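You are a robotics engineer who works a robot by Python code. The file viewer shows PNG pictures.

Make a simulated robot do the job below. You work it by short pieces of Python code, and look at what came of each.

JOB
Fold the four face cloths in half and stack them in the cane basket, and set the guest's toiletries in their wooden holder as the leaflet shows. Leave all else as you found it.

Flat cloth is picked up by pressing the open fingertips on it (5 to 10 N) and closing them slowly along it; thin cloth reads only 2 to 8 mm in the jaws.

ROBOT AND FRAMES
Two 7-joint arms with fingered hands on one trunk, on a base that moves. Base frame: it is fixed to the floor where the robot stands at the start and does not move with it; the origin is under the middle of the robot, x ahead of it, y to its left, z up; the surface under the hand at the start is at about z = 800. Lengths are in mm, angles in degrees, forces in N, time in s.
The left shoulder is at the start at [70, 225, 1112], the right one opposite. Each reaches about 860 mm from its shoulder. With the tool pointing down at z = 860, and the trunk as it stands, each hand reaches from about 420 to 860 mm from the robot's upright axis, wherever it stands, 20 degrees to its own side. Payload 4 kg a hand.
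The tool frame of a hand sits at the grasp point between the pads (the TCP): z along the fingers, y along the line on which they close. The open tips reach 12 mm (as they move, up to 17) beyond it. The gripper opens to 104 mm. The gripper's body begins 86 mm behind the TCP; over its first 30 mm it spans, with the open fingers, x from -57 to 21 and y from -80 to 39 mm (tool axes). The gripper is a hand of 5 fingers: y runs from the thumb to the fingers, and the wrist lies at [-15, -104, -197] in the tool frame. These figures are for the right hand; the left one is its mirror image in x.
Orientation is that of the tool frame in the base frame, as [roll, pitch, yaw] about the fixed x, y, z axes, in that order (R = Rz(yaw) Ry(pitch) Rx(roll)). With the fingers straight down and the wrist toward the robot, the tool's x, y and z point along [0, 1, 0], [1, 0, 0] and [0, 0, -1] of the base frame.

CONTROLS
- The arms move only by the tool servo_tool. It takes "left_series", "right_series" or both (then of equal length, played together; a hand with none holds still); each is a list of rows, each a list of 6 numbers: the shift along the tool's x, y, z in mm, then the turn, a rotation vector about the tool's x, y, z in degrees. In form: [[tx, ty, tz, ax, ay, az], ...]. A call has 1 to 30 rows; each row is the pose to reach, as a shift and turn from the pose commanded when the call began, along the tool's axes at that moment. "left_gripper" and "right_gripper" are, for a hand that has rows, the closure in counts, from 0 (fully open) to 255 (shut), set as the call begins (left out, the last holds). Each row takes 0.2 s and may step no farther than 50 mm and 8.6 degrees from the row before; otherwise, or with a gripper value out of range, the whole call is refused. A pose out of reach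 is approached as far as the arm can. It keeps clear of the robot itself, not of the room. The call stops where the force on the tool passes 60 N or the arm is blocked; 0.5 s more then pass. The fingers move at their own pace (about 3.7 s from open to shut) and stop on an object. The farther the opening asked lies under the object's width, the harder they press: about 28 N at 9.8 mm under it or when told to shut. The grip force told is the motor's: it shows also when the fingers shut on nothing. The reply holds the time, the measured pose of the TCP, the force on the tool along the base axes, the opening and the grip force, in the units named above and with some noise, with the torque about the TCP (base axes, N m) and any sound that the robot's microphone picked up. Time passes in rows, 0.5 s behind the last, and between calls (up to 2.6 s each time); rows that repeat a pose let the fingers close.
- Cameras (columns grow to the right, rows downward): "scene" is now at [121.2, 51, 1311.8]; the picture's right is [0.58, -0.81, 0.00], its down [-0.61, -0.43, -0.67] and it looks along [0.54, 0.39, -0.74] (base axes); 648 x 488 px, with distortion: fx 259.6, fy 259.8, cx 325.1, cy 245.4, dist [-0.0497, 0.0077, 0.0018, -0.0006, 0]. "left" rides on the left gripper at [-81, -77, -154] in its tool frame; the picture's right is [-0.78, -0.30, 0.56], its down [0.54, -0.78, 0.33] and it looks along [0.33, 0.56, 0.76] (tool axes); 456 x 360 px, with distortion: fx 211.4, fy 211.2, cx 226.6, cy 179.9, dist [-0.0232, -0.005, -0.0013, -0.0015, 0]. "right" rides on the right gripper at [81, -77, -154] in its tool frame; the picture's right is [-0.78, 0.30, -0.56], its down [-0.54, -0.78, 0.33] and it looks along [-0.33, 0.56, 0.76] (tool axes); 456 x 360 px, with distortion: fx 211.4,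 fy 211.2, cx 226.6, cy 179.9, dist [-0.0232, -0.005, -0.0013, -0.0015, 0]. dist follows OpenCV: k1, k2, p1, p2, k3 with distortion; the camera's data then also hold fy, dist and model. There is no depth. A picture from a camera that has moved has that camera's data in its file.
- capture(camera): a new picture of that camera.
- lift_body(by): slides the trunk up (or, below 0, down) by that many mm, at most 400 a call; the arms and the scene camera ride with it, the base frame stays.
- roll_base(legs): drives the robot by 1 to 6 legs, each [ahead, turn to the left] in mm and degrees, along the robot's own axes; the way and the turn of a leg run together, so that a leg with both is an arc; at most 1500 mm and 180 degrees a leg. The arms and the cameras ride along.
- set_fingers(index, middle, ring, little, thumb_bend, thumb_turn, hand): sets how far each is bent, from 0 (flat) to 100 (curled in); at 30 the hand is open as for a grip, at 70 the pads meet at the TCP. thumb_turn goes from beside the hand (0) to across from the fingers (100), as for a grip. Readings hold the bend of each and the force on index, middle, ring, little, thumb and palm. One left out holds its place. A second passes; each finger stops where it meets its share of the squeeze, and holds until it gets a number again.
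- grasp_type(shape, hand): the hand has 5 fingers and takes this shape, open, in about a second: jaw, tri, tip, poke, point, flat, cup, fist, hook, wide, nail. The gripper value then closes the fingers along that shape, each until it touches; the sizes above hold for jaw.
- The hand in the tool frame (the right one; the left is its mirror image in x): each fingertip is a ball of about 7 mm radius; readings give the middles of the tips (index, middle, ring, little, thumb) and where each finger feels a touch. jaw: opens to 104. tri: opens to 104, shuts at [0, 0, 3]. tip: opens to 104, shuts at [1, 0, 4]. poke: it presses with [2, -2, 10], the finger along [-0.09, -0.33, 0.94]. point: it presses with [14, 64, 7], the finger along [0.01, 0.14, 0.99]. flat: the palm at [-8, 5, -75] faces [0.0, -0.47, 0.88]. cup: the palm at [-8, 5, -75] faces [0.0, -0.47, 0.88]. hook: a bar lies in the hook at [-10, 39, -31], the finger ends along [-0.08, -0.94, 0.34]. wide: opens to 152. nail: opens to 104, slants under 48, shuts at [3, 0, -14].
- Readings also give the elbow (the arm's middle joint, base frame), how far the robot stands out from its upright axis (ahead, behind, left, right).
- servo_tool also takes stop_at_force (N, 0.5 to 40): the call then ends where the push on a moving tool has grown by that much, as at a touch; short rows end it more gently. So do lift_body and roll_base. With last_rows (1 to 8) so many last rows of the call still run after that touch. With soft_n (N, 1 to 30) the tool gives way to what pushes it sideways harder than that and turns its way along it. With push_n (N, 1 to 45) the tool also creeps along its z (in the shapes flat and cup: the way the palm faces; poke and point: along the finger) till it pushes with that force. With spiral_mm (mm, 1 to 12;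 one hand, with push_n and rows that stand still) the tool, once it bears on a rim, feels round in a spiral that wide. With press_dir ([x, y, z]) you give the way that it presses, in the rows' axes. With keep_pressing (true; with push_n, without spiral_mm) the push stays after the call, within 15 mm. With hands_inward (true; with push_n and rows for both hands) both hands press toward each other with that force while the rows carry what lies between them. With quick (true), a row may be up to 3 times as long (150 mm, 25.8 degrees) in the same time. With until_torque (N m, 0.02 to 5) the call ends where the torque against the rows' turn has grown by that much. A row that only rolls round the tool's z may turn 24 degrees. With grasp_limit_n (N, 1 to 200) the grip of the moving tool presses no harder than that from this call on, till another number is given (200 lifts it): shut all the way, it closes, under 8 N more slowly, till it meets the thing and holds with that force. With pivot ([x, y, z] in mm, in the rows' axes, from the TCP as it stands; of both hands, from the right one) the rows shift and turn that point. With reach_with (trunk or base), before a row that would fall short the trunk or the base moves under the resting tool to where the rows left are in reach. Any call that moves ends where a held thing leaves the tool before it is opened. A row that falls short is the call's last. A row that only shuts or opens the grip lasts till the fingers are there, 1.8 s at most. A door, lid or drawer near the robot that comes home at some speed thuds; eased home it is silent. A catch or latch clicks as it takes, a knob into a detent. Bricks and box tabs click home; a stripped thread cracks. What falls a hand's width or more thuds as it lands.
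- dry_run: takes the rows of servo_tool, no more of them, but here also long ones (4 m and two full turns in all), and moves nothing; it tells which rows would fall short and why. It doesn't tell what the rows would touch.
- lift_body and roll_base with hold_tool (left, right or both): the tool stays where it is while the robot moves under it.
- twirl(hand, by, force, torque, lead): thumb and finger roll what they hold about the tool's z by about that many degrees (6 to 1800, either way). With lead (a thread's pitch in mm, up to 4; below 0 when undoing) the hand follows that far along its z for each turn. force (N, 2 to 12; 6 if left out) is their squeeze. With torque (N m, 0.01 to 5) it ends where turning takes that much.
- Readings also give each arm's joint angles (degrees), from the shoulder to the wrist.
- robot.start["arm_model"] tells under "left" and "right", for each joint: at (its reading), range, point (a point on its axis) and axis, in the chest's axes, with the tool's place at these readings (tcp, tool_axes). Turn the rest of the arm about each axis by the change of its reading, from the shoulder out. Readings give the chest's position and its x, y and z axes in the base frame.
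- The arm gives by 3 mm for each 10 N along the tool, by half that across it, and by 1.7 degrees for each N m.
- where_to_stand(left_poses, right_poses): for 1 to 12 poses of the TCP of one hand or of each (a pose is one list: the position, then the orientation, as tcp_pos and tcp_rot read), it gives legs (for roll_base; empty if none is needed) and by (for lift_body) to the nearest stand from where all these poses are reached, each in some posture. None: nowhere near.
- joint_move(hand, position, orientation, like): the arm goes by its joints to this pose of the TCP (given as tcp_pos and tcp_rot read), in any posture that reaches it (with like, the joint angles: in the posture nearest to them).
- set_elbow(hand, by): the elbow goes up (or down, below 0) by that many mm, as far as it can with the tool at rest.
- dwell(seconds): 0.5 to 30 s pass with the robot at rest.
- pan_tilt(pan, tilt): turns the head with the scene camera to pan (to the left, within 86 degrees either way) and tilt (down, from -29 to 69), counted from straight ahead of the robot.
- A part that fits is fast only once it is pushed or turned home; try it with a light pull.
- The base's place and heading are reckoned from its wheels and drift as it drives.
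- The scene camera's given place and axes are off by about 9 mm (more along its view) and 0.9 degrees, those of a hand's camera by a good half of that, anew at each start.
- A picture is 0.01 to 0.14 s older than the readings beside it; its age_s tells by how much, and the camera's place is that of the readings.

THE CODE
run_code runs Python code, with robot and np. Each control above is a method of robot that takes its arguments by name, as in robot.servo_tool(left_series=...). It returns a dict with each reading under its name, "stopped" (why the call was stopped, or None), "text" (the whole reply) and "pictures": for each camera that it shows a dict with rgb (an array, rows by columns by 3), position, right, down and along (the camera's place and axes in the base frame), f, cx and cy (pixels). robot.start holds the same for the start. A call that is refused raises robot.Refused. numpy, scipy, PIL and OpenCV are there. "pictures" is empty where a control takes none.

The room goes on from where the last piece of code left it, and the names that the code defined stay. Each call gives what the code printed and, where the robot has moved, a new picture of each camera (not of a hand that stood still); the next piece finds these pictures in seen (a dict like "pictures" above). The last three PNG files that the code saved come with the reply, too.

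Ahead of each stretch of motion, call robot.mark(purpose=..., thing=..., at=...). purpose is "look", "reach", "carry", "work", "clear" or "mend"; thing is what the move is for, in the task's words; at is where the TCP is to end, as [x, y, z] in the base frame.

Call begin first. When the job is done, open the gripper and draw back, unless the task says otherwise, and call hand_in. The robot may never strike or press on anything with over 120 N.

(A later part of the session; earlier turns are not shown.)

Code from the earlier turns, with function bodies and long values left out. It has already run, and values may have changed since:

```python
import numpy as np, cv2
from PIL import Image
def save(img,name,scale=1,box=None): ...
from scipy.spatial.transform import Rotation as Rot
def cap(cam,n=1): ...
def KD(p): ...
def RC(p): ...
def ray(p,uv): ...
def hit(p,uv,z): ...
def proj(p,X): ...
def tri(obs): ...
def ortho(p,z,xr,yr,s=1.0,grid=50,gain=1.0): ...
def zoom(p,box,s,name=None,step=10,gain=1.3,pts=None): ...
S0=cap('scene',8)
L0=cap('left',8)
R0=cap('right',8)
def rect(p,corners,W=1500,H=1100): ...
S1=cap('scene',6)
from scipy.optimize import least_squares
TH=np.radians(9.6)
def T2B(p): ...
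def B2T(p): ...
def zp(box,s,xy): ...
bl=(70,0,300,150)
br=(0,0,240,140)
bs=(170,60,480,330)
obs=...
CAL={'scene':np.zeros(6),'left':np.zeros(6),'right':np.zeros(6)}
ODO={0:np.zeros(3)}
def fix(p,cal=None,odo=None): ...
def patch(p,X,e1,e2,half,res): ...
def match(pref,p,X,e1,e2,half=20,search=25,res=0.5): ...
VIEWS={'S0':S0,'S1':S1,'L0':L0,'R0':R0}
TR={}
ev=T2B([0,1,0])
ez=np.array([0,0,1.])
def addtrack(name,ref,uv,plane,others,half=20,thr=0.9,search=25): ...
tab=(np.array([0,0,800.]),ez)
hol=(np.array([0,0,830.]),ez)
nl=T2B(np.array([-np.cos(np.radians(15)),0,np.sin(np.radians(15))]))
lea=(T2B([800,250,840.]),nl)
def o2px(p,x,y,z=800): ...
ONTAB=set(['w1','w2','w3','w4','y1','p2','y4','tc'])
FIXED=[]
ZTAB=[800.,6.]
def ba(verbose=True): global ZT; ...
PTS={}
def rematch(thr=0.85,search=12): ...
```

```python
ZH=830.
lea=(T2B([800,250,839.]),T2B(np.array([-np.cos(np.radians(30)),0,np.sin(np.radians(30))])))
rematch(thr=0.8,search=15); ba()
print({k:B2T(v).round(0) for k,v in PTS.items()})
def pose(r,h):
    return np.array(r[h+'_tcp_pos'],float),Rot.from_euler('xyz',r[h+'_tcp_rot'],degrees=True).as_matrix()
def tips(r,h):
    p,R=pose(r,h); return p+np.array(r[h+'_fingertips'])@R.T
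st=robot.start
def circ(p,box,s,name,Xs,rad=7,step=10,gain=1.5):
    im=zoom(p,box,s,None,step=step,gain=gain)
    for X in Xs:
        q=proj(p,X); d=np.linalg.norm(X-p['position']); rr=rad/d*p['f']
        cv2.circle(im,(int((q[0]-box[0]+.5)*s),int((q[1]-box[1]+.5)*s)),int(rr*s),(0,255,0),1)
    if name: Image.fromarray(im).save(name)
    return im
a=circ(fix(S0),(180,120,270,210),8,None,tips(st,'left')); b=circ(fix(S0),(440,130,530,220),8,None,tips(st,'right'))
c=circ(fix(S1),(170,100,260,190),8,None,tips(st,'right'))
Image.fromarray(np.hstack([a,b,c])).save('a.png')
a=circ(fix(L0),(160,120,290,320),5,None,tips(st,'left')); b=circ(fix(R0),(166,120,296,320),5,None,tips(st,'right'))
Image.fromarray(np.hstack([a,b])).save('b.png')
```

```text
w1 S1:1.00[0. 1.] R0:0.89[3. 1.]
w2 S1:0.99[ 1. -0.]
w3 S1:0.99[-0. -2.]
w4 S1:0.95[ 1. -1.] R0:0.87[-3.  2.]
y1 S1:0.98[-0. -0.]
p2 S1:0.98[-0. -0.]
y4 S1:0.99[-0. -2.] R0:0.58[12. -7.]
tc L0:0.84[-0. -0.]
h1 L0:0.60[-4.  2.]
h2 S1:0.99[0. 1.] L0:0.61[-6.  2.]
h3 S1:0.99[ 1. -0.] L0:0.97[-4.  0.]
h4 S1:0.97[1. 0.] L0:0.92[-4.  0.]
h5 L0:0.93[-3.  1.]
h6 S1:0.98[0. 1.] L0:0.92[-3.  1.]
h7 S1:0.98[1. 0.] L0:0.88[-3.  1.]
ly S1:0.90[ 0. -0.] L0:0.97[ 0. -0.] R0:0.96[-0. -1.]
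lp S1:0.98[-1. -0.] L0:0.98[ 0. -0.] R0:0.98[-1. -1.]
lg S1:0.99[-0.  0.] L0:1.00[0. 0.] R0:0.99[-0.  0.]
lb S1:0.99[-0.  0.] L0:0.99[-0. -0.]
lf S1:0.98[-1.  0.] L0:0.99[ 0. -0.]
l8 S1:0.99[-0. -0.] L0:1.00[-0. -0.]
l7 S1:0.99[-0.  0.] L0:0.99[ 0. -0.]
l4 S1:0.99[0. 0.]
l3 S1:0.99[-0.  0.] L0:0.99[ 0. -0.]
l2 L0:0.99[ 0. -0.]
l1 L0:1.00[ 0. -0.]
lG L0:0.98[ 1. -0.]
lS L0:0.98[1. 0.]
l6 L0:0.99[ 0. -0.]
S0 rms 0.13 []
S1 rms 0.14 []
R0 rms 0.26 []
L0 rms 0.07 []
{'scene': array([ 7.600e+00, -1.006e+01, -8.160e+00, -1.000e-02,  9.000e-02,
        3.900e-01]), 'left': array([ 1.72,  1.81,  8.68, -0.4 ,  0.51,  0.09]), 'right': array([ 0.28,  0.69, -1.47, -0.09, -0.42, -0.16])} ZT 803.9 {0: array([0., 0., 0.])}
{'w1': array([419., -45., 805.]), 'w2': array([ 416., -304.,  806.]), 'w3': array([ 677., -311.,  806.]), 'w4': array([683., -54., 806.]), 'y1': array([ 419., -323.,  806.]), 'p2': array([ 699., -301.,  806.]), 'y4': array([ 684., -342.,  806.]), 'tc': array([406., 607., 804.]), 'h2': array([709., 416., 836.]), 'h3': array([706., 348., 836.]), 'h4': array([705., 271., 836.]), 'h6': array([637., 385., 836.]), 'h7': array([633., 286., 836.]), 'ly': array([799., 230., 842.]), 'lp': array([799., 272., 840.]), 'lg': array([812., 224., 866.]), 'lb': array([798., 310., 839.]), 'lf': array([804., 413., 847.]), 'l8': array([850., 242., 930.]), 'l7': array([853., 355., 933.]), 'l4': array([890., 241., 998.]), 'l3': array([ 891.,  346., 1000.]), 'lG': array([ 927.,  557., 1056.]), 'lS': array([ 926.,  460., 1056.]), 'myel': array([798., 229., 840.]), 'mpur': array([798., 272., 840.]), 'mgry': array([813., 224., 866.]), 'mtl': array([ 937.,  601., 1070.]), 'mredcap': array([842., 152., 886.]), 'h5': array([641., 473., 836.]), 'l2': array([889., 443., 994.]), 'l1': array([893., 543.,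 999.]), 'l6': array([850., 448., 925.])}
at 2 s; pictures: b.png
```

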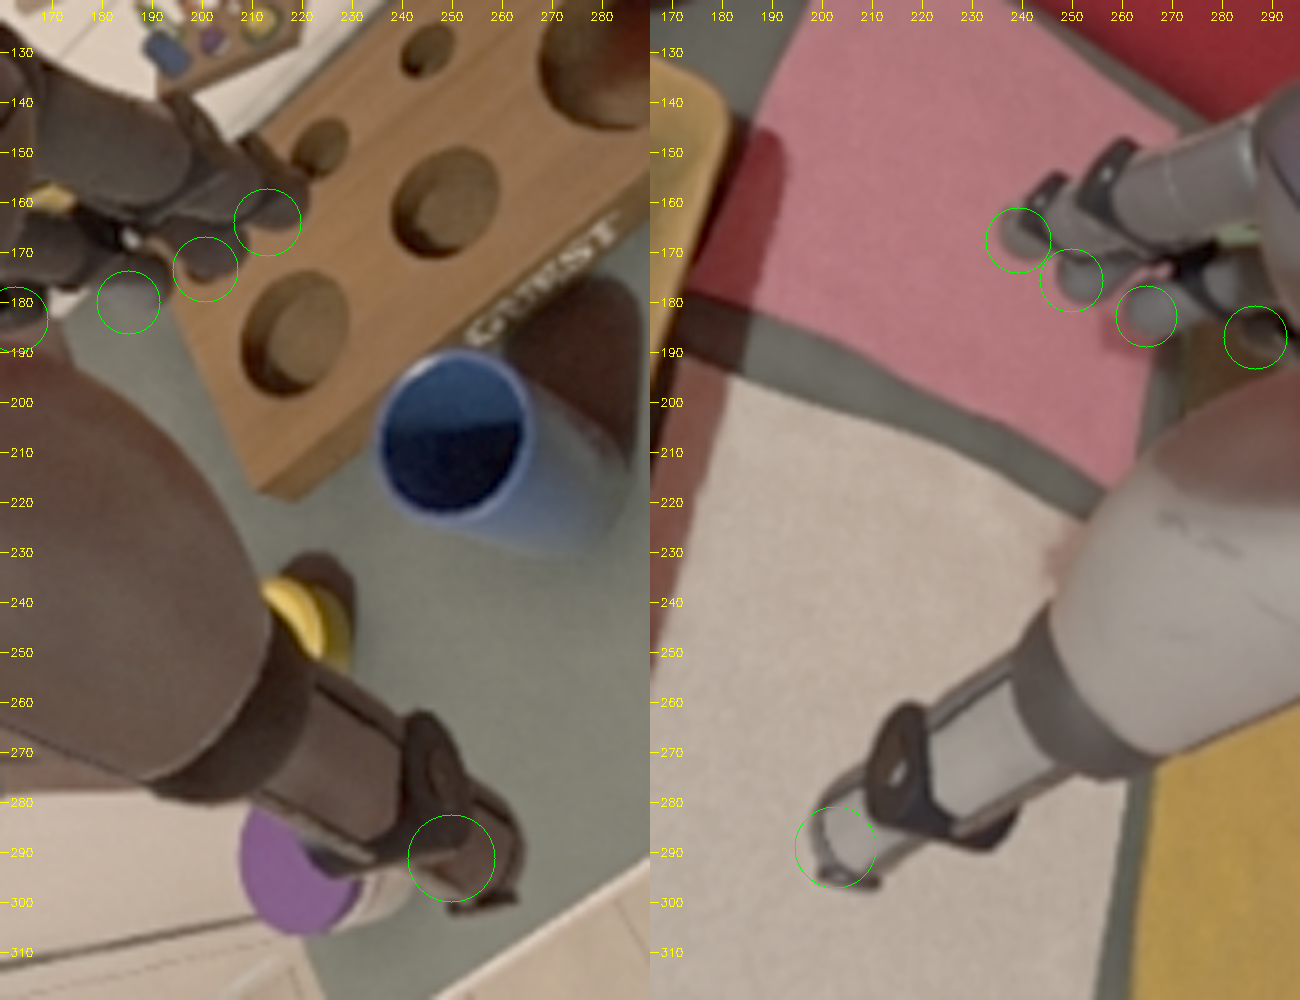

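View /workdir/runs/start0/a.png

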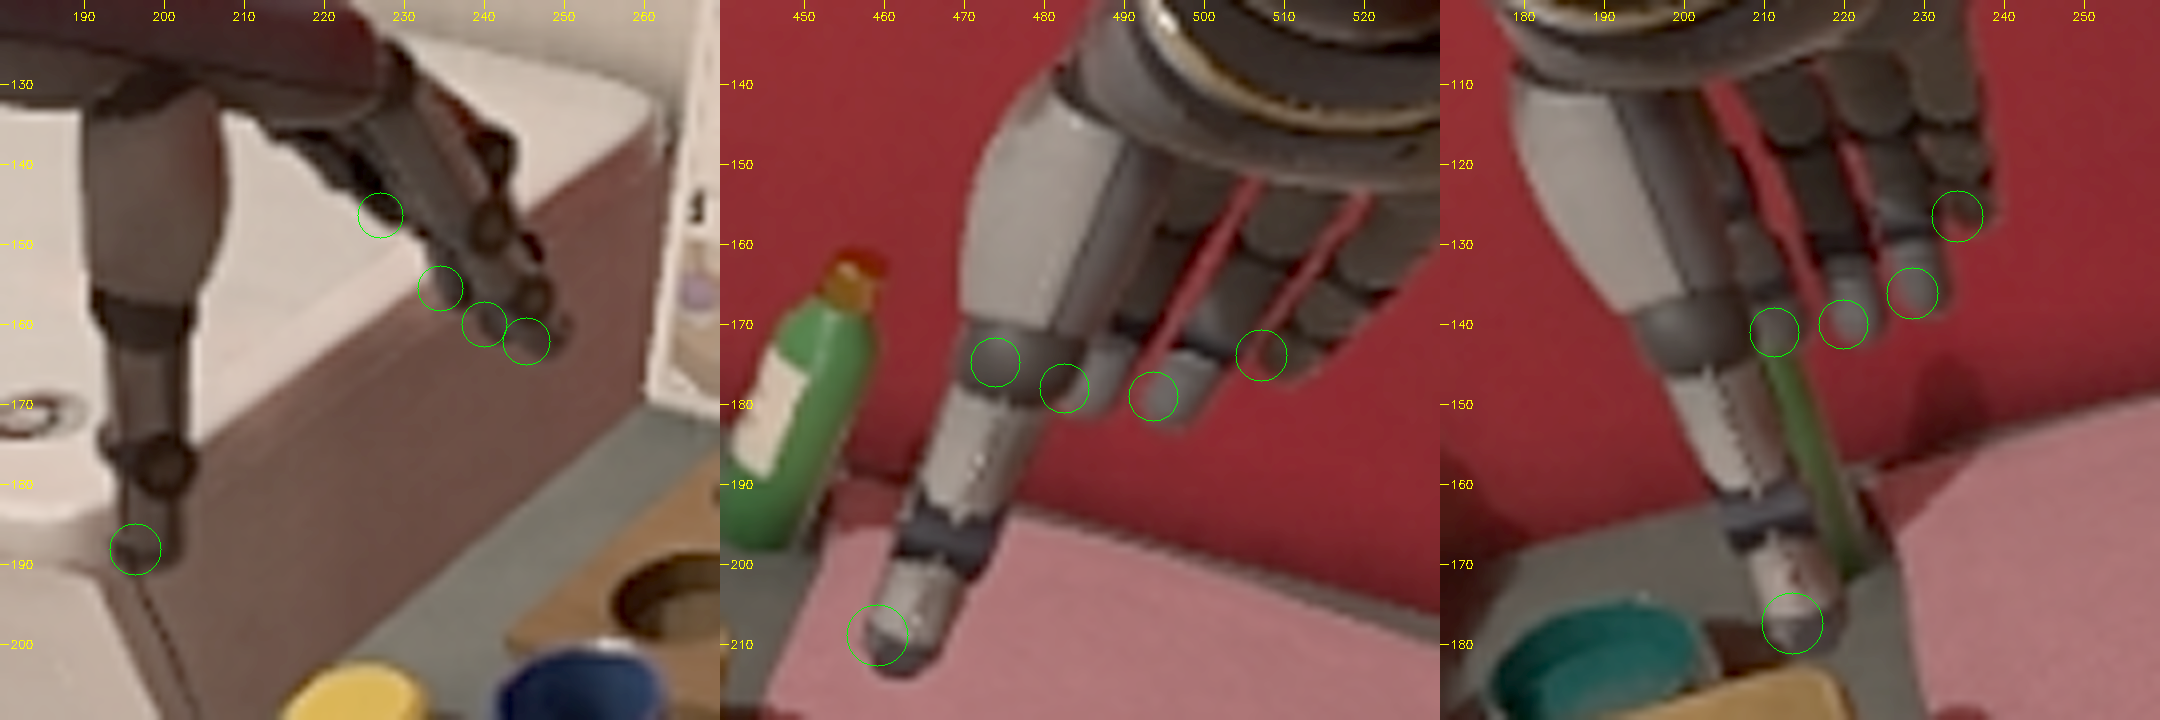

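```python
tl=tips(st,'left');tr=tips(st,'right')
FIXED[:]=[('S0',tl[4],np.array([197.75,187.6]),1.),('S0',tl[0],np.array([248,161.4]),1.),('S0',tr[4],np.array([461.6,210.1]),1.),('S0',tr[2],np.array([497,179.9]),1.),
('S1',tr[4],np.array([214.5,177.3]),1.),('S1',tr[1],np.array([221.6,139.8]),1.),('S1',tr[2],np.array([229.75,136.4]),1.),
('L0',tl[0],np.array([216.1,160.1]),2.),('L0',tl[1],np.array([202.3,169.9]),2.),('L0',tl[2],np.array([187.1,176.1]),2.),('L0',tl[4],np.array([256.5,289.5]),2.),
('R0',tr[0],np.array([241.1,165.1]),2.),('R0',tr[1],np.array([252.5,172.5]),2.),('R0',tr[2],np.array([266.9,180.5]),2.),('R0',tr[4],np.array([205.1,289.5]),2.)]
np.set_printoptions(suppress=True,linewidth=160)
ba()
print({k:B2T(v).round(0) for k,v in PTS.items() if k[0]!='l'})
def orthoT(p,z,ur,vr,s=1.0,grid=50,gain=1.3,name=None,marks=None):
    p=fix(p)
    us=np.arange(ur[1],ur[0],-1/s); vs=np.arange(vr[1],vr[0],-1/s)
    V,U=np.meshgrid(vs,us)
    uv=proj(p,T2B(np.stack([U,V,np.full_like(U,z)],-1))).astype(np.float32)
    im=cv2.remap(p['rgb'],uv[...,0],uv[...,1],cv2.INTER_CUBIC)
    im=np.clip(255*(im/255.)**(1/gain),0,255).astype(np.uint8)
    if grid:
        ov=im.copy()
        gu=range(int(np.ceil(ur[0]/grid))*grid,int(ur[1]),grid); gv=range(int(np.ceil(vr[0]/grid))*grid,int(vr[1]),grid)
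        for x in gu: r=int(round((ur[1]-x)*s)); cv2.line(ov,(0,r),(im.shape[1],r),(0,255,255),1)
        for y in gv: c=int(round((vr[1]-y)*s)); cv2.line(ov,(c,0),(c,im.shape[0]),(0,255,255),1)
        im=cv2.addWeighted(im,0.72,ov,0.28,0)
        for x in gu: r=int(round((ur[1]-x)*s)); cv2.putText(im,str(x),(2,r-2),0,0.4,(255,255,0),1)
        for y in gv: c=int(round((vr[1]-y)*s)); cv2.putText(im,str(y),(c+2,12),0,0.4,(255,255,0),1)
    if marks is not None:
        for m in marks:
            cv2.circle(im,(int(round((vr[1]-m[1])*s)),int(round((ur[1]-m[0])*s))),int(round((m[2] if len(m)>2 else 2)*s)),(0,255,0),1)
    if name: Image.fromarray(im).save(name)
    return im
orthoT(S1,ZT+2,(350,1020),(-650,250),1.7,name='a.png')
orthoT(R0,ZT+2,(350,1020),(-650,250),1.7,name='b.png')
AM=robot.start['arm_model']
def fk(h,q):
    m=AM[h]; R=np.eye(3); t=np.zeros(3); pts=[];axs=[]
    for i in range(7):
        a=np.array(m['axis'][i]);a=a/np.linalg.norm(a);p=np.array(m['point'][i])
        pts.append(R@p+t);axs.append(R@a)
        Ri=Rot.from_rotvec(a*np.radians(q[i]-m['at'][i])).as_matrix()
        t=R@(p-Ri@p)+t; R=R@Ri
    return R@np.array(m['tcp'])+t,R@np.array(m['tool_axes']).T,np.array(pts),np.array(axs)
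def ik(h,p,Rm,q0,wq=0.02):
    rg=np.array(AM[h]['range']);q0=np.clip(q0,rg[:,0]+1,rg[:,1]-1)
    def f(q):
        a,b,_,_=fk(h,q)
        return np.r_[a-p,np.degrees(Rot.from_matrix(b@Rm.T).as_rotvec())*3,(q-q0)*wq]
    s=least_squares(f,q0,bounds=(rg[:,0]+.5,rg[:,1]-.5),max_nfev=60)
    return s.x,np.linalg.norm(s.fun[:6])
print(fk('right',AM['right']['at'])[:2])
```

```text
S0 rms 0.13 []
S1 rms 0.14 []
R0 rms 0.28 []
L0 rms 0.06 []
fixed S0 [0.  0.1]
fixed S0 [-1.2  0.4]
fixed S0 [-0.3 -0.6]
fixed S0 [-1.1 -0.3]
fixed S1 [ 0.5 -0.2]
fixed S1 [-0.1 -0.2]
fixed S1 [ 0.4 -0.7]
fixed L0 [-0.3  0.5]
fixed L0 [0.8 0.2]
fixed L0 [0.3 0.6]
fixed L0 [-2.6 -0.7]
fixed R0 [0.1 1.8]
fixed R0 [-0.6  2.4]
fixed R0 [-0.   1.6]
fixed R0 [-0.1 -0.9]
{'scene': array([  6.34, -10.97,  -7.05,  -0.08,  -0.04,   0.16]), 'left': array([-1.07,  4.24, 11.18, -0.6 ,  0.52, -0.08]), 'right': array([-0.74,  2.86, -0.63,  0.3 , -0.69, -0.01])} ZT 802.7 {0: array([0., 0., 0.])}
{'w1': array([420., -42., 804.]), 'w2': array([ 418., -302.,  805.]), 'w3': array([ 679., -308.,  805.]), 'w4': array([684., -51., 805.]), 'y1': array([ 421., -322.,  805.]), 'p2': array([ 702., -297.,  805.]), 'y4': array([ 687., -339.,  805.]), 'tc': array([405., 611., 803.]), 'h2': array([711., 421., 832.]), 'h3': array([709., 354., 832.]), 'h4': array([708., 276., 832.]), 'h6': array([639., 390., 832.]), 'h7': array([636., 291., 832.]), 'myel': array([801., 235., 837.]), 'mpur': array([801., 277., 836.]), 'mgry': array([816., 229., 862.]), 'mtl': array([ 937.,  608., 1067.]), 'mredcap': array([847., 157., 882.]), 'h5': array([642., 479., 832.])}
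(array([563.8,  53.2, -47.7]), array([[ 0.0013,  1.    , -0.0009],
       [ 1.    , -0.0013,  0.0004],
       [ 0.0004, -0.0009, -1.    ]]))
at 2 s; pictures: a.png, b.png
```

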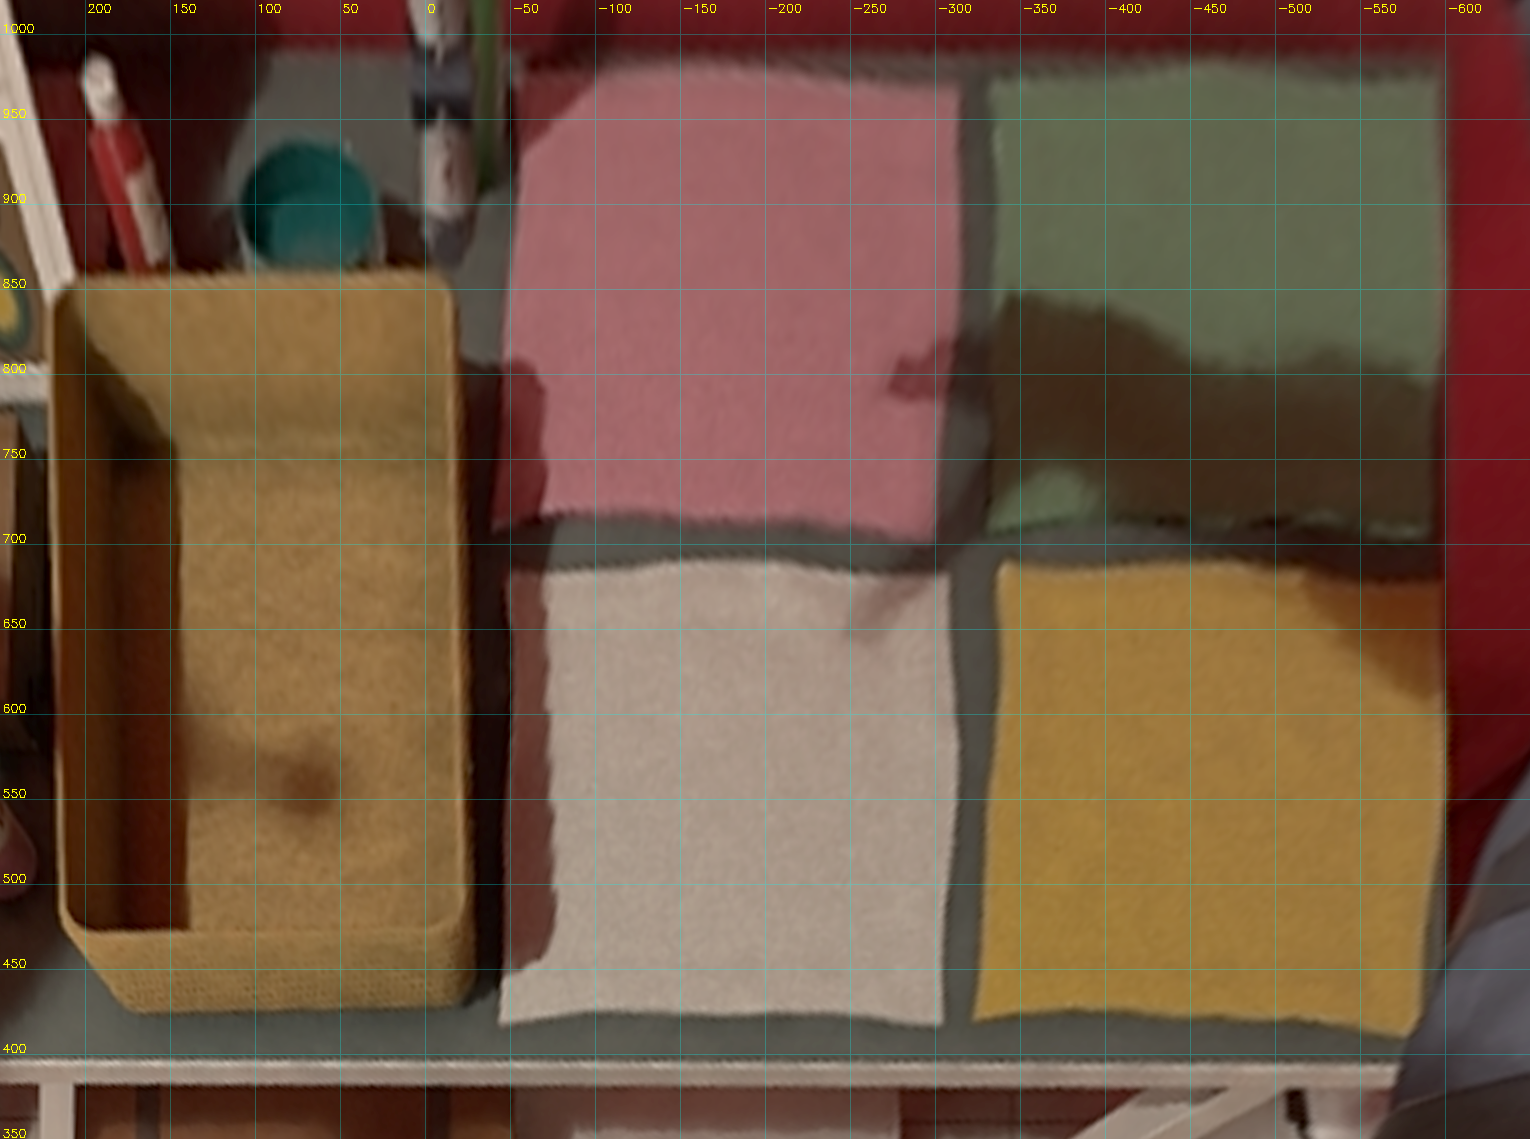

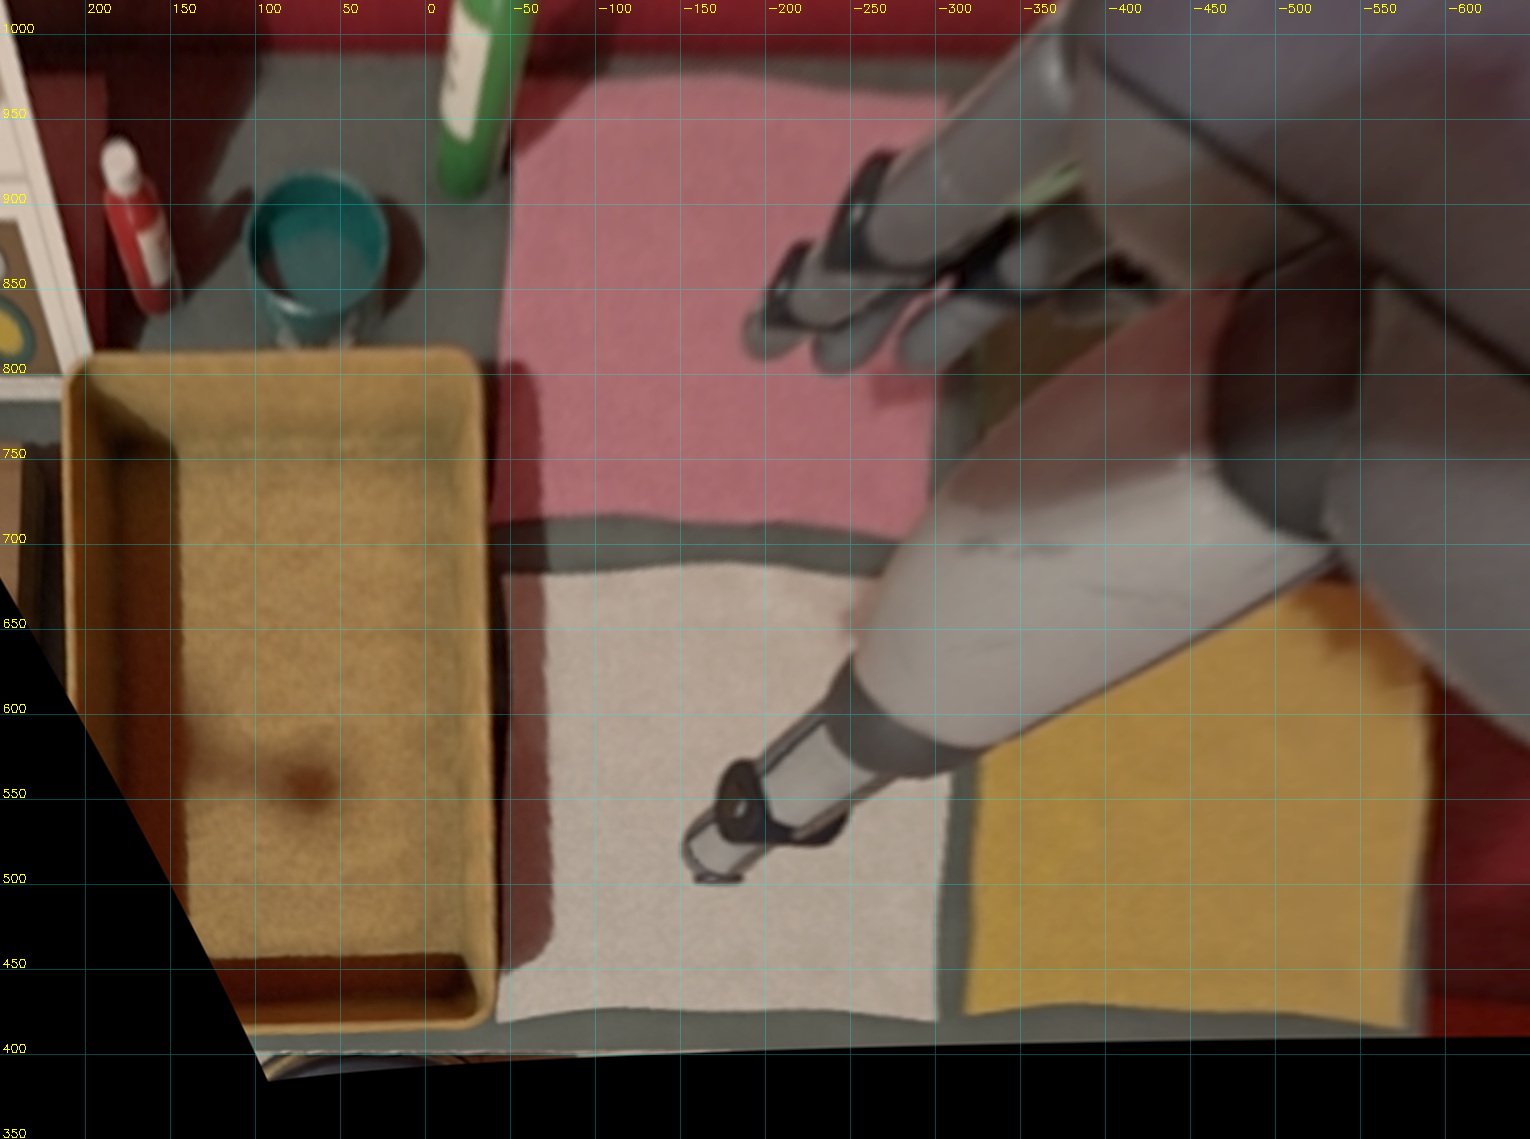

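```python
RT=Rot.from_euler('z',TH).as_matrix()
def ori(yaw,tilt_side=0,pitch=0):
    # table frame. yaw: direction of tool y (deg from +u). tilt_side: turn about tool y ; pitch: turn about tool x
    y=np.array([np.cos(np.radians(yaw)),np.sin(np.radians(yaw)),0]); z=np.array([0,0,-1.]); x=np.cross(y,z)
    R=np.c_[x,y,z]
    return R@Rot.from_euler('y',tilt_side,degrees=True).as_matrix()@Rot.from_euler('x',pitch,degrees=True).as_matrix()
def oR(t): return ori(90,-t)
def oL(t): return ori(-90,t)
print(oR(20)[:,2],oL(20)[:,2])
def chest(stand,pT,Rm):
    u,v,h,zc=stand; Rz=Rot.from_euler('z',h,degrees=True).as_matrix()
    return Rz.T@(np.array(pT,float)-[u,v,zc]),Rz.T@Rm
def wristd(h,stand,pT,Rm):
    p,R=chest(stand,pT,Rm); s=1 if h=='right' else -1
    w=p+R@np.array([-15*s,-104,-197]); return np.linalg.norm(w-[69.8,-225*s,0])
CL={'white':(423,686,-174,-179),'yellow':(421,686,-453,-465),'pink':(712,975,-170,-182),'green':(708,978,-461,-465)}
def poses(tn,tf,mn=38,mf=42):
    o={}
    for k,(u0,u1,v0,v1) in CL.items():
        o[k]=(([u0+mn,v0,815],oL(tn)),([u1-mf,v1,815],oR(tf)))
    o['basket']=(([464+mn,120,820],oL(tn)),([727-mf,120,820],oR(tf)))
    return o
for tn,tf in ((15,15),(20,20),(25,25),(30,30)):
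    best=None
    for v in range(-400,-50,10):
        for h in range(-5,35,2):
            stand=(140,v,h,1060)
            d={k:(wristd('left',stand,*a),wristd('right',stand,*b)) for k,(a,b) in poses(tn,tf).items()}
            m=max(max(x) for x in d.values())
            if best is None or m<best[0]: best=(m,stand,{k:np.round(x) for k,x in d.items()})
    print(tn,tf,best)
q=np.array(AM['right']['at']);q[3]=2
print([ (e,round(np.linalg.norm(fk('right',np.r_[q[:3],e,q[4:]])[2][5]-[69.8,-225.2,0]),1)) for e in (2,10,20,30,40,60,90,120,144)])
```

```text
[ 0.34202014 -0.         -0.93969262] [ 0.34202014  0.         -0.93969262]
15 15 (np.float64(649.601988117636), (140, -350, 25, 1060), {'white': array([324., 396.]), 'yellow': array([394., 316.]), 'pink': array([610., 646.]), 'green': array([650., 605.]), 'basket': array([496., 646.])})
20 20 (np.float64(635.244246813616), (140, -330, 23, 1060), {'white': array([298., 379.]), 'yellow': array([389., 309.]), 'pink': array([584., 631.]), 'green': array([635., 596.]), 'basket': array([464., 628.])})
25 25 (np.float64(620.6031470675993), (140, -320, 21, 1060), {'white': array([274., 369.]), 'yellow': array([379., 302.]), 'pink': array([559., 621.]), 'green': array([618., 587.]), 'basket': array([440., 619.])})
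30 30 (np.float64(607.4493503977948), (140, -300, 19, 1060), {'white': array([252., 354.]), 'yellow': array([379., 298.]), 'pink': array([536., 607.]), 'green': array([607., 581.]), 'basket': array([409., 602.])})
[(2, np.float64(640.7)), (10, np.float64(641.1)), (20, np.float64(637.3)), (30, np.float64(628.6)), (40, np.float64(615.2)), (60, np.float64(574.4)), (90, np.float64(481.1)), (120, np.float64(355.1)), (144, np.float64(236.6))]
at 2 s; pictures: none, as the robot has not moved
```

```python
f1=fix(S1)
print('leg foot',B2T(hit(f1,[[389,328.5],[384.5,323],[396,325],[166,433.5],[158,438]],0)).round())
for z in (120,160,200): print('shelf edge',z,B2T(hit(f1,[[325,346],[147,425],[390,313]],z)).round())
def sim_legs(p0,legs,n=20):
    u,v,h=p0; path=[]
    for L,a in legs:
        for i in range(n):
            hm=h+a/n/2; u+=L/n*np.cos(np.radians(hm)); v+=L/n*np.sin(np.radians(hm)); h+=a/n; path.append((u,v,h))
    return np.array(path)
def standT(r):
    x,y,h=r['robot x, y, heading']; q=B2T([x,y,0]); return np.array([q[0],q[1],h-np.degrees(TH)])
p0=standT(r:=robot.start); print(p0)
goal=np.array([140,-320,21.])
def mk(x): return [[30,x[0]],[x[1],0],[30,goal[2]-p0[2]-x[0]]]
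s=least_squares(lambda x:sim_legs(p0,mk(x))[-1,:2]-goal[:2],[-60,300]); legs=np.round(mk(s.x),1).tolist(); print(legs,sim_legs(p0,legs).max(0),sim_legs(p0,legs).min(0))
stand=(140,-320,21,1112)
QS={}
for k,(a,b) in poses(25,25).items():
    for h,(pp,Rm) in (('left',a),('right',b)):
        p,R=chest(stand,pp,Rm)
        q,e=ik(h,p,R,np.array([30,40,0,70,0,-50,0.]) if h=='left' else np.array([50,30,-40,60,-60,60,-60.]))
        print(k,h,q.round(),round(e,1),fk(h,q)[2][3].round())
```

```text
leg foot [[ 424. -548.    0.]
 [ 459. -543.    0.]
 [ 424. -592.    0.]
 [ 428.  553.    0.]
 [ 425.  586.    0.]]
shelf edge 120 [[ 451. -196.  120.]
 [ 459.  565.  120.]
 [ 460. -550.  120.]]
shelf edge 160 [[ 440. -192.  160.]
 [ 448.  545.  160.]
 [ 449. -533.  160.]]
shelf edge 200 [[ 429. -187.  200.]
 [ 437.  524.  200.]
 [ 438. -517.  200.]]
[ 2.15397605  0.14278365 -9.7       ]
[[30.0, -62.7], [304.1, 0.0], [30.0, 93.4]] [139.76310156  -0.15030116  21.        ] [   3.62506452 -321.28511241  -72.4       ]
white left [ 26.  34. -46. 134.  59. -76. -50.] 0.0 [ 206.  397. -247.]
white right [ 43.  31. -55. 114.  37. -70. -13.] 0.0 [ 276. -382. -205.]
yellow left [ 29. -10. -75. 112.  23. -83. -28.] 0.0 [ 231.  146. -278.]
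yellow right [-27. 113. -12. 128.  29.  -4.  19.] 0.1 [ 144. -530.  105.]
pink left [ 50.  -6. -27.  63.  52. -82. -87.] 0.0 [ 331.  182. -198.]
pink right [ 75.  14. -71.  31. -87.  47. 107.] 0.1 [ 385. -289.  -78.]
green left [ 73. -22. -90.  47.  86. -38. -55.] 17.5 [355.  80. -84.]
green right [ 63.  49. -56.  51. -78.  58.  90.] 0.0 [ 280. -462.  -96.]
basket left [  22.   36.   -0.   98.   82. -101.  -98.] 0.0 [ 188.  420. -239.]
basket right [ 68. -22. -60.  33.  39. -49. -25.] 0.1 [ 350.  -83. -102.]
at 2 s; pictures: none, as the robot has not moved
```

```python
def wristp(h,stand,pT,Rm):
    p,R=chest(stand,pT,Rm); s=1 if h=='right' else -1
    return p+R@np.array([-15*s,-104,-197])-[69.8,-225*s,0]
def margins(h,stand,pT,Rm):
    w=wristp(h,stand,pT,Rm); d=np.linalg.norm(w); s=1 if h=='right' else -1
    az=np.degrees(np.arcsin(-s*w[1]/d))  # outward positive
    dd=min(d,641.2); al=np.degrees(np.arccos((330.6**2+dd**2-310.7**2)/(2*330.6*dd)))
    return d,az+al+3.5   # best joint-2 value
for tn,tf in ((20,20),(25,25),(30,25),(30,30),(35,30),(35,35)):
    best=None
    for v in range(-400,-150,10):
        for h in range(-5,30,1):
            stand=(145,v,h,1090)
            d={k:(margins('left',stand,*a),margins('right',stand,*b)) for k,(a,b) in poses(tn,tf,35,45).items()}
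            m=min(min((638-x[0])/3,x[1]+23) for y in d.values() for x in y)
            if best is None or m>best[0]: best=(round(m,1),stand,{k:np.round(x).ravel() for k,x in d.items()})
    print(tn,tf,best)
```

```text
20 20 (np.float64(-3.0), (145, -300, 16, 1090), {'white': array([268.,  49., 389.,  36.]), 'yellow': array([390.,  -8., 333.,  87.]), 'pink': array([550.,  17., 644.,   1.]), 'green': array([620., -26., 616.,  42.]), 'basket': array([421.,  78., 629., -24.])})
25 25 (np.float64(0.8), (145, -280, 13, 1090), {'white': array([245.,  49., 378.,  35.]), 'yellow': array([388.,  -9., 332.,  87.]), 'pink': array([523.,  22., 635.,   6.]), 'green': array([605., -22., 612.,  41.]), 'basket': array([388.,  85., 615., -22.])})
30 25 (np.float64(2.1), (145, -280, 14, 1090), {'white': array([236.,  49., 374.,  37.]), 'yellow': array([383., -10., 329.,  88.]), 'pink': array([513.,  23., 631.,   9.]), 'green': array([597., -21., 609.,  43.]), 'basket': array([382.,  86., 611., -20.])})
30 30 (np.float64(2.9), (145, -270, 12, 1090), {'white': array([230.,  48., 366.,  36.]), 'yellow': array([386., -10., 325.,  88.]), 'pink': array([505.,  25., 622.,  11.]), 'green': array([595., -20., 603.,  44.]), 'basket': array([370.,  89., 603., -20.])})
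35 30 (np.float64(4.1), (145, -250, 10, 1090), {'white': array([217.,  46., 364.,  37.]), 'yellow': array([393., -13., 336.,  88.]), 'pink': array([486.,  27., 624.,  10.]), 'green': array([588., -19., 612.,  40.]), 'basket': array([343.,  94., 594., -19.])})
35 35 (np.float64(4.7), (145, -230, 7, 1090), {'white': array([213.,  43., 355.,  37.]), 'yellow': array([403., -14., 340.,  87.]), 'pink': array([476.,  29., 618.,  11.]), 'green': array([589., -18., 613.,  39.]), 'basket': array([323.,  97., 581., -18.])})
at 2 s; pictures: none, as the robot has not moved
```

```python
def score(stand,ps,keys):
    d={k:(margins('left',stand,*ps[k][0]),margins('right',stand,*ps[k][1])) for k in keys}
    m=min(min((638-x[0])/3,x[1]+23,(x[0]-260)/3) for y in d.values() for x in y)
    return m,{k:np.round(x).ravel() for k,x in d.items()}
for tn,tf in ((15,15),(25,25)):
    ps=poses(tn,tf,35,45)
    for keys in (('white','yellow','basket'),('pink','basket'),('green','basket'),('white','yellow','pink','basket')):
        best=None
        for u in (60,90,120,145):
          for v in range(-400,-50,20):
            for h in range(-10,40,2):
                stand=(u,v,h,1090); m,d=score(stand,ps,keys)
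                if best is None or m>best[0]: best=(round(m,1),stand,d)
        print(tn,tf,best)
```

```text
15 15 (np.float64(9.1), (145, -360, 36, 1090), {'white': array([368.,  31., 357.,  54.]), 'yellow': array([417., -14., 291., 111.]), 'basket': array([539.,  42., 608.,  -1.])})
15 15 (np.float64(10.3), (145, -200, 24, 1090), {'pink': array([607., -12., 606.,  37.]), 'basket': array([401.,  57., 529.,  12.])})
15 15 (np.float64(-6.1), (145, -260, 10, 1090), {'green': array([631., -28., 656.,  23.]), 'basket': array([389.,  84., 629., -26.])})
15 15 (np.float64(6.0), (145, -320, 28, 1090), {'white': array([331.,  36., 365.,  50.]), 'yellow': array([419., -14., 314., 103.]), 'pink': array([615.,  -6., 620.,  27.]), 'basket': array([484.,  56., 607.,  -7.])})
25 25 (np.float64(10.1), (145, -320, 26, 1090), {'white': array([294.,  41., 349.,  46.]), 'yellow': array([392., -12., 290., 103.]), 'basket': array([455.,  64., 599.,  -9.])})
25 25 (np.float64(20.0), (145, -220, 24, 1090), {'pink': array([573.,  -2., 578.,  41.]), 'basket': array([386.,  64., 525.,   9.])})
25 25 (np.float64(1.0), (145, -240, 8, 1090), {'green': array([609., -22., 635.,  30.]), 'basket': array([349.,  92., 602., -20.])})
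25 25 (np.float64(10.1), (145, -320, 26, 1090), {'white': array([294.,  41., 349.,  46.]), 'yellow': array([392., -12., 290., 103.]), 'pink': array([576.,   5., 598.,  30.]), 'basket': array([455.,  64., 599.,  -9.])})
at 2 s; pictures: none, as the robot has not moved
```

```python
goal=np.array([138,-315,26.])
s=least_squares(lambda x:sim_legs(p0,mk(x))[-1,:2]-goal[:2],[-60,300]); legs=np.round(mk(s.x),1).tolist(); print(legs)
robot.mark(purpose="reach",thing="face cloths",at=[640,-20,1064])
r=robot.roll_base(legs=legs); LAST=r
print(r['text']); print(standT(r))
```

```text
[[30.0, -62.8], [299.8, 0.0], [30.0, 98.5]]
t: 10.7
left_tcp_pos: [219.2, 313.2, 1041.6]
left_tcp_rot: [179.8, 0.0, 125.4]
left_force: [-0.2, 0.8, -0.1]
left_ft_torque: [-0.11, -0.02, 0.06]
left_finger_gap: 103.8
left_gripper_force: 0.0
left_shape: jaw
left_bend: [30.0, 30.0, 30.0, 30.0, 30.0, 97.0]
left_finger forces: [0.0, 0.0, 0.0, 0.0, 0.0, 0.0]
left_fingertips: [[-6.3, 58.4, 3.1], [10.9, 58.7, 3.7], [28.7, 60.5, -0.4], [42.9, 58.1, -18.7], [-0.1, -59.1, 1.6]]
left_joint angles: [-19.8, 71.4, 61.2, 120.2, 82.8, -97.4, 13.7]
left_elbow: [-85.0, 181.0, 1025.0]
right_tcp_pos: [619.2, 81.4, 1063.8]
right_tcp_rot: [-179.9, 0.0, 125.5]
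right_force: [0.2, 0.8, -0.6]
right_ft_torque: [-0.22, -0.05, -0.07]
right_finger_gap: 103.8
right_gripper_force: 0.1
right_shape: jaw
right_bend: [30.0, 30.0, 30.0, 30.0, 30.0, 97.0]
right_finger forces: [0.0, 0.0, 0.0, 0.1, 0.1, 0.1]
right_fingertips: [[5.1, 58.3, 2.8], [-10.7, 59.2, 4.1], [-28.2, 59.2, -0.9], [-43.3, 56.4, -18.9], [0.0, -59.8, 1.7]]
right_joint angles: [99.8, 8.1, -75.7, 86.6, -117.6, 97.6, -106.7]
right_elbow: [658.0, -266.0, 1173.0]
trunk travel left (down, up): [-607.0, 333.0]
robot x, y, heading: [189.9, -290.3, 35.7]
stands out: [640.0, 270.0, 610.0, 320.0]
chest position: [191.3, -289.6, 1111.6]
chest axes: [[0.8136, 0.5814, -0.0004], [-0.5814, 0.8136, 0.0], [0.0003, 0.0003, 1.0]]
head pan, tilt: [-15.0, 52.1]
[ 138.82768027 -317.90403456   26.1       ]
at 11 s; pictures: scene, right, left
```

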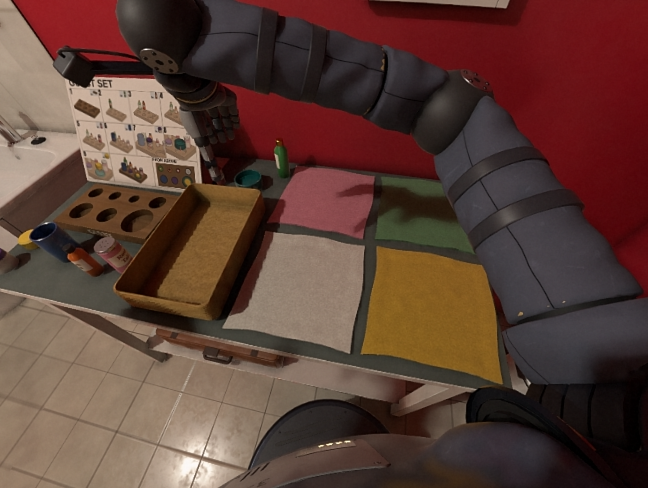

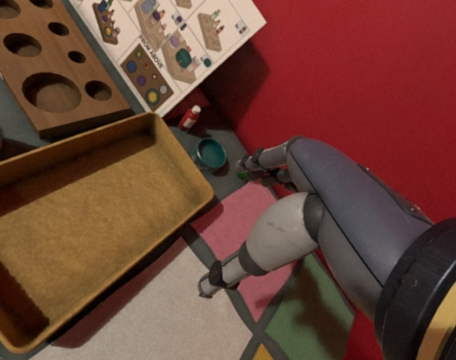

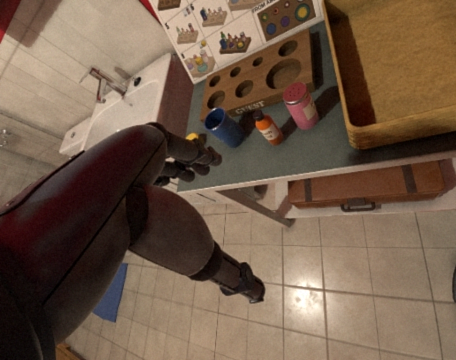

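```python
STAND=1; ODO[1]=np.zeros(3)
def view(name,cam,n=5):
    p=cap(cam,n); p['cam']=cam; p['stand']=STAND; VIEWS[name]=p; return p
S2=view('S2','scene');R2=view('R2','right');L2=view('L2','left')
nlea=None
def plane_of(k):
    if k in ONTAB or k[0]=='h': return ez
    if k[0]=='l':
        Q=np.array([v for kk,v in PTS.items() if kk[0]=='l']); n=np.linalg.svd(Q-Q.mean(0))[2][2]; return n*np.sign(n[2])
def extend(vnames,keys=None,thr=0.85,search=15,quiet=False):
    for k in (keys or list(TR)):
        if k[0]=='m' or k not in PTS: continue
        n=plane_of(k); e1=ev-(ev@n)*n; e1/=np.linalg.norm(e1); e2=np.cross(n,e1); s=''
        for vn in vnames:
            best=None
            for ref in TR[k]:
                if ref in vnames: continue
                p=fix(VIEWS[ref]); d=ray(p,TR[k][ref])[0]; X=p['position']+d*((PTS[k]-p['position'])@n)/(d@n)
                m=match(VIEWS[ref],VIEWS[vn],X,e1,e2,{'h7':45,'h5':35,'h6':32}.get(k,18 if k in ONTAB else 26),search,res=0.7)
                if m is not None and (best is None or m[1]>best[1]): best=m
            if best is not None and best[1]>thr: TR[k][vn]=best[0]; s+=f' {vn}:{best[1]:.2f}{best[2].round(0)}'
        if s and not quiet: print(k,s)
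# more table features
for nm,q in {'y2':(412,-584),'g1':(708,-331),'p3':(969,-313),'g4':(975,-332),'p1':(711,-41)}.items():
    X=T2B([q[0],q[1],805]); TR[nm]={'S1':proj(fix(S1),X)}; PTS[nm]=X; ONTAB.add(nm)
TR['h1']={'S0':o2px(S0,636,630)}; PTS['h1']=hit(fix(S0),TR['h1']['S0'],832)
extend(['S2','R2','L2'],thr=0.88)
ba()
orthoT(S2,ZT+2,(350,1020),(-650,250),1.7,name='a.png')
orthoT(R2,ZT+2,(350,1020),(-500,400),1.7,name='b.png')
```

```text
w1  S2:1.00[1. 2.]
w2  S2:0.98[ 2. -0.]
w3  S2:0.94[ 2. -1.] R2:0.94[6. 0.]
w4  S2:0.98[2. 1.] R2:0.98[2. 2.]
y1  S2:0.94[0. 0.]
p2  S2:0.92[2. 0.] R2:0.94[4. 2.]
y4  S2:0.98[2. 0.] R2:0.98[6. 2.]
h1  S2:0.98[1. 3.] L2:0.99[0. 1.]
h2  S2:0.99[1. 2.] R2:0.99[-0.  3.] L2:1.00[0. 1.]
h3  S2:0.99[1. 2.] R2:0.99[-0.  2.] L2:0.99[0. 0.]
h4  S2:0.95[1. 2.] R2:0.96[0. 3.] L2:0.97[0. 0.]
h5  S2:0.92[-0.  2.] L2:0.92[ 0. -1.]
h6  S2:0.96[0. 2.] L2:0.99[1. 1.]
ly  R2:0.98[2. 2.]
lp  S2:0.97[2. 1.] R2:0.99[2. 3.] L2:0.99[1. 1.]
lg  S2:1.00[1. 0.] R2:1.00[2. 2.]
lb  S2:0.99[2. 1.] R2:1.00[2. 3.] L2:1.00[1. 1.]
lf  S2:0.99[3. 1.] R2:1.00[3. 3.] L2:0.99[1. 0.]
l8  S2:1.00[2. 1.] R2:1.00[2. 3.]
l7  S2:0.99[2. 1.]
l4  R2:0.99[2. 4.]
l3  S2:0.99[2. 1.]
l2  S2:1.00[2. 1.]
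l1  S2:1.00[2. 1.]
lS  S2:0.95[3. 1.]
l6  S2:1.00[2. 1.]
y2  S2:0.89[0. 0.]
p3  S2:0.98[3. 1.]
g4  S2:0.97[2. 1.]
p1  S2:0.95[ 3. -0.]
S0 rms 0.14 []
S1 rms 0.11 []
R0 rms 0.44 [('w4', array([-1.7, -0.5]))]
S2 rms 0.12 []
R2 rms 0.13 []
L0 rms 0.1 []
L2 rms 0.18 []
fixed S0 [-0. -0.]
fixed S0 [-1.2  0.3]
fixed S0 [-0.1 -0.6]
fixed S0 [-0.9 -0.3]
fixed S1 [ 0.5 -0.3]
fixed S1 [-0.1 -0.3]
fixed S1 [ 0.4 -0.8]
fixed L0 [-0.1  0.3]
fixed L0 [0.9 0.1]
fixed L0 [0.3 0.5]
fixed L0 [-2.4  0.4]
fixed R0 [-0.3  2.4]
fixed R0 [-1.2  2.9]
fixed R0 [-0.8  2. ]
fixed R0 [ 0.2 -1.9]
{'scene': array([  6.22, -11.2 ,  -6.65,  -0.11,  -0.04,   0.14]), 'left': array([-1.06,  3.64, 12.37, -0.77,  0.46, -0.18]), 'right': array([-1.74,  2.43, -3.02,  0.31, -0.35, -0.05])} ZT 802.9 {0: array([0., 0., 0.]), 1: array([ 1.04,  0.58, -0.16])}
at 11 s; pictures: a.png, b.png
```

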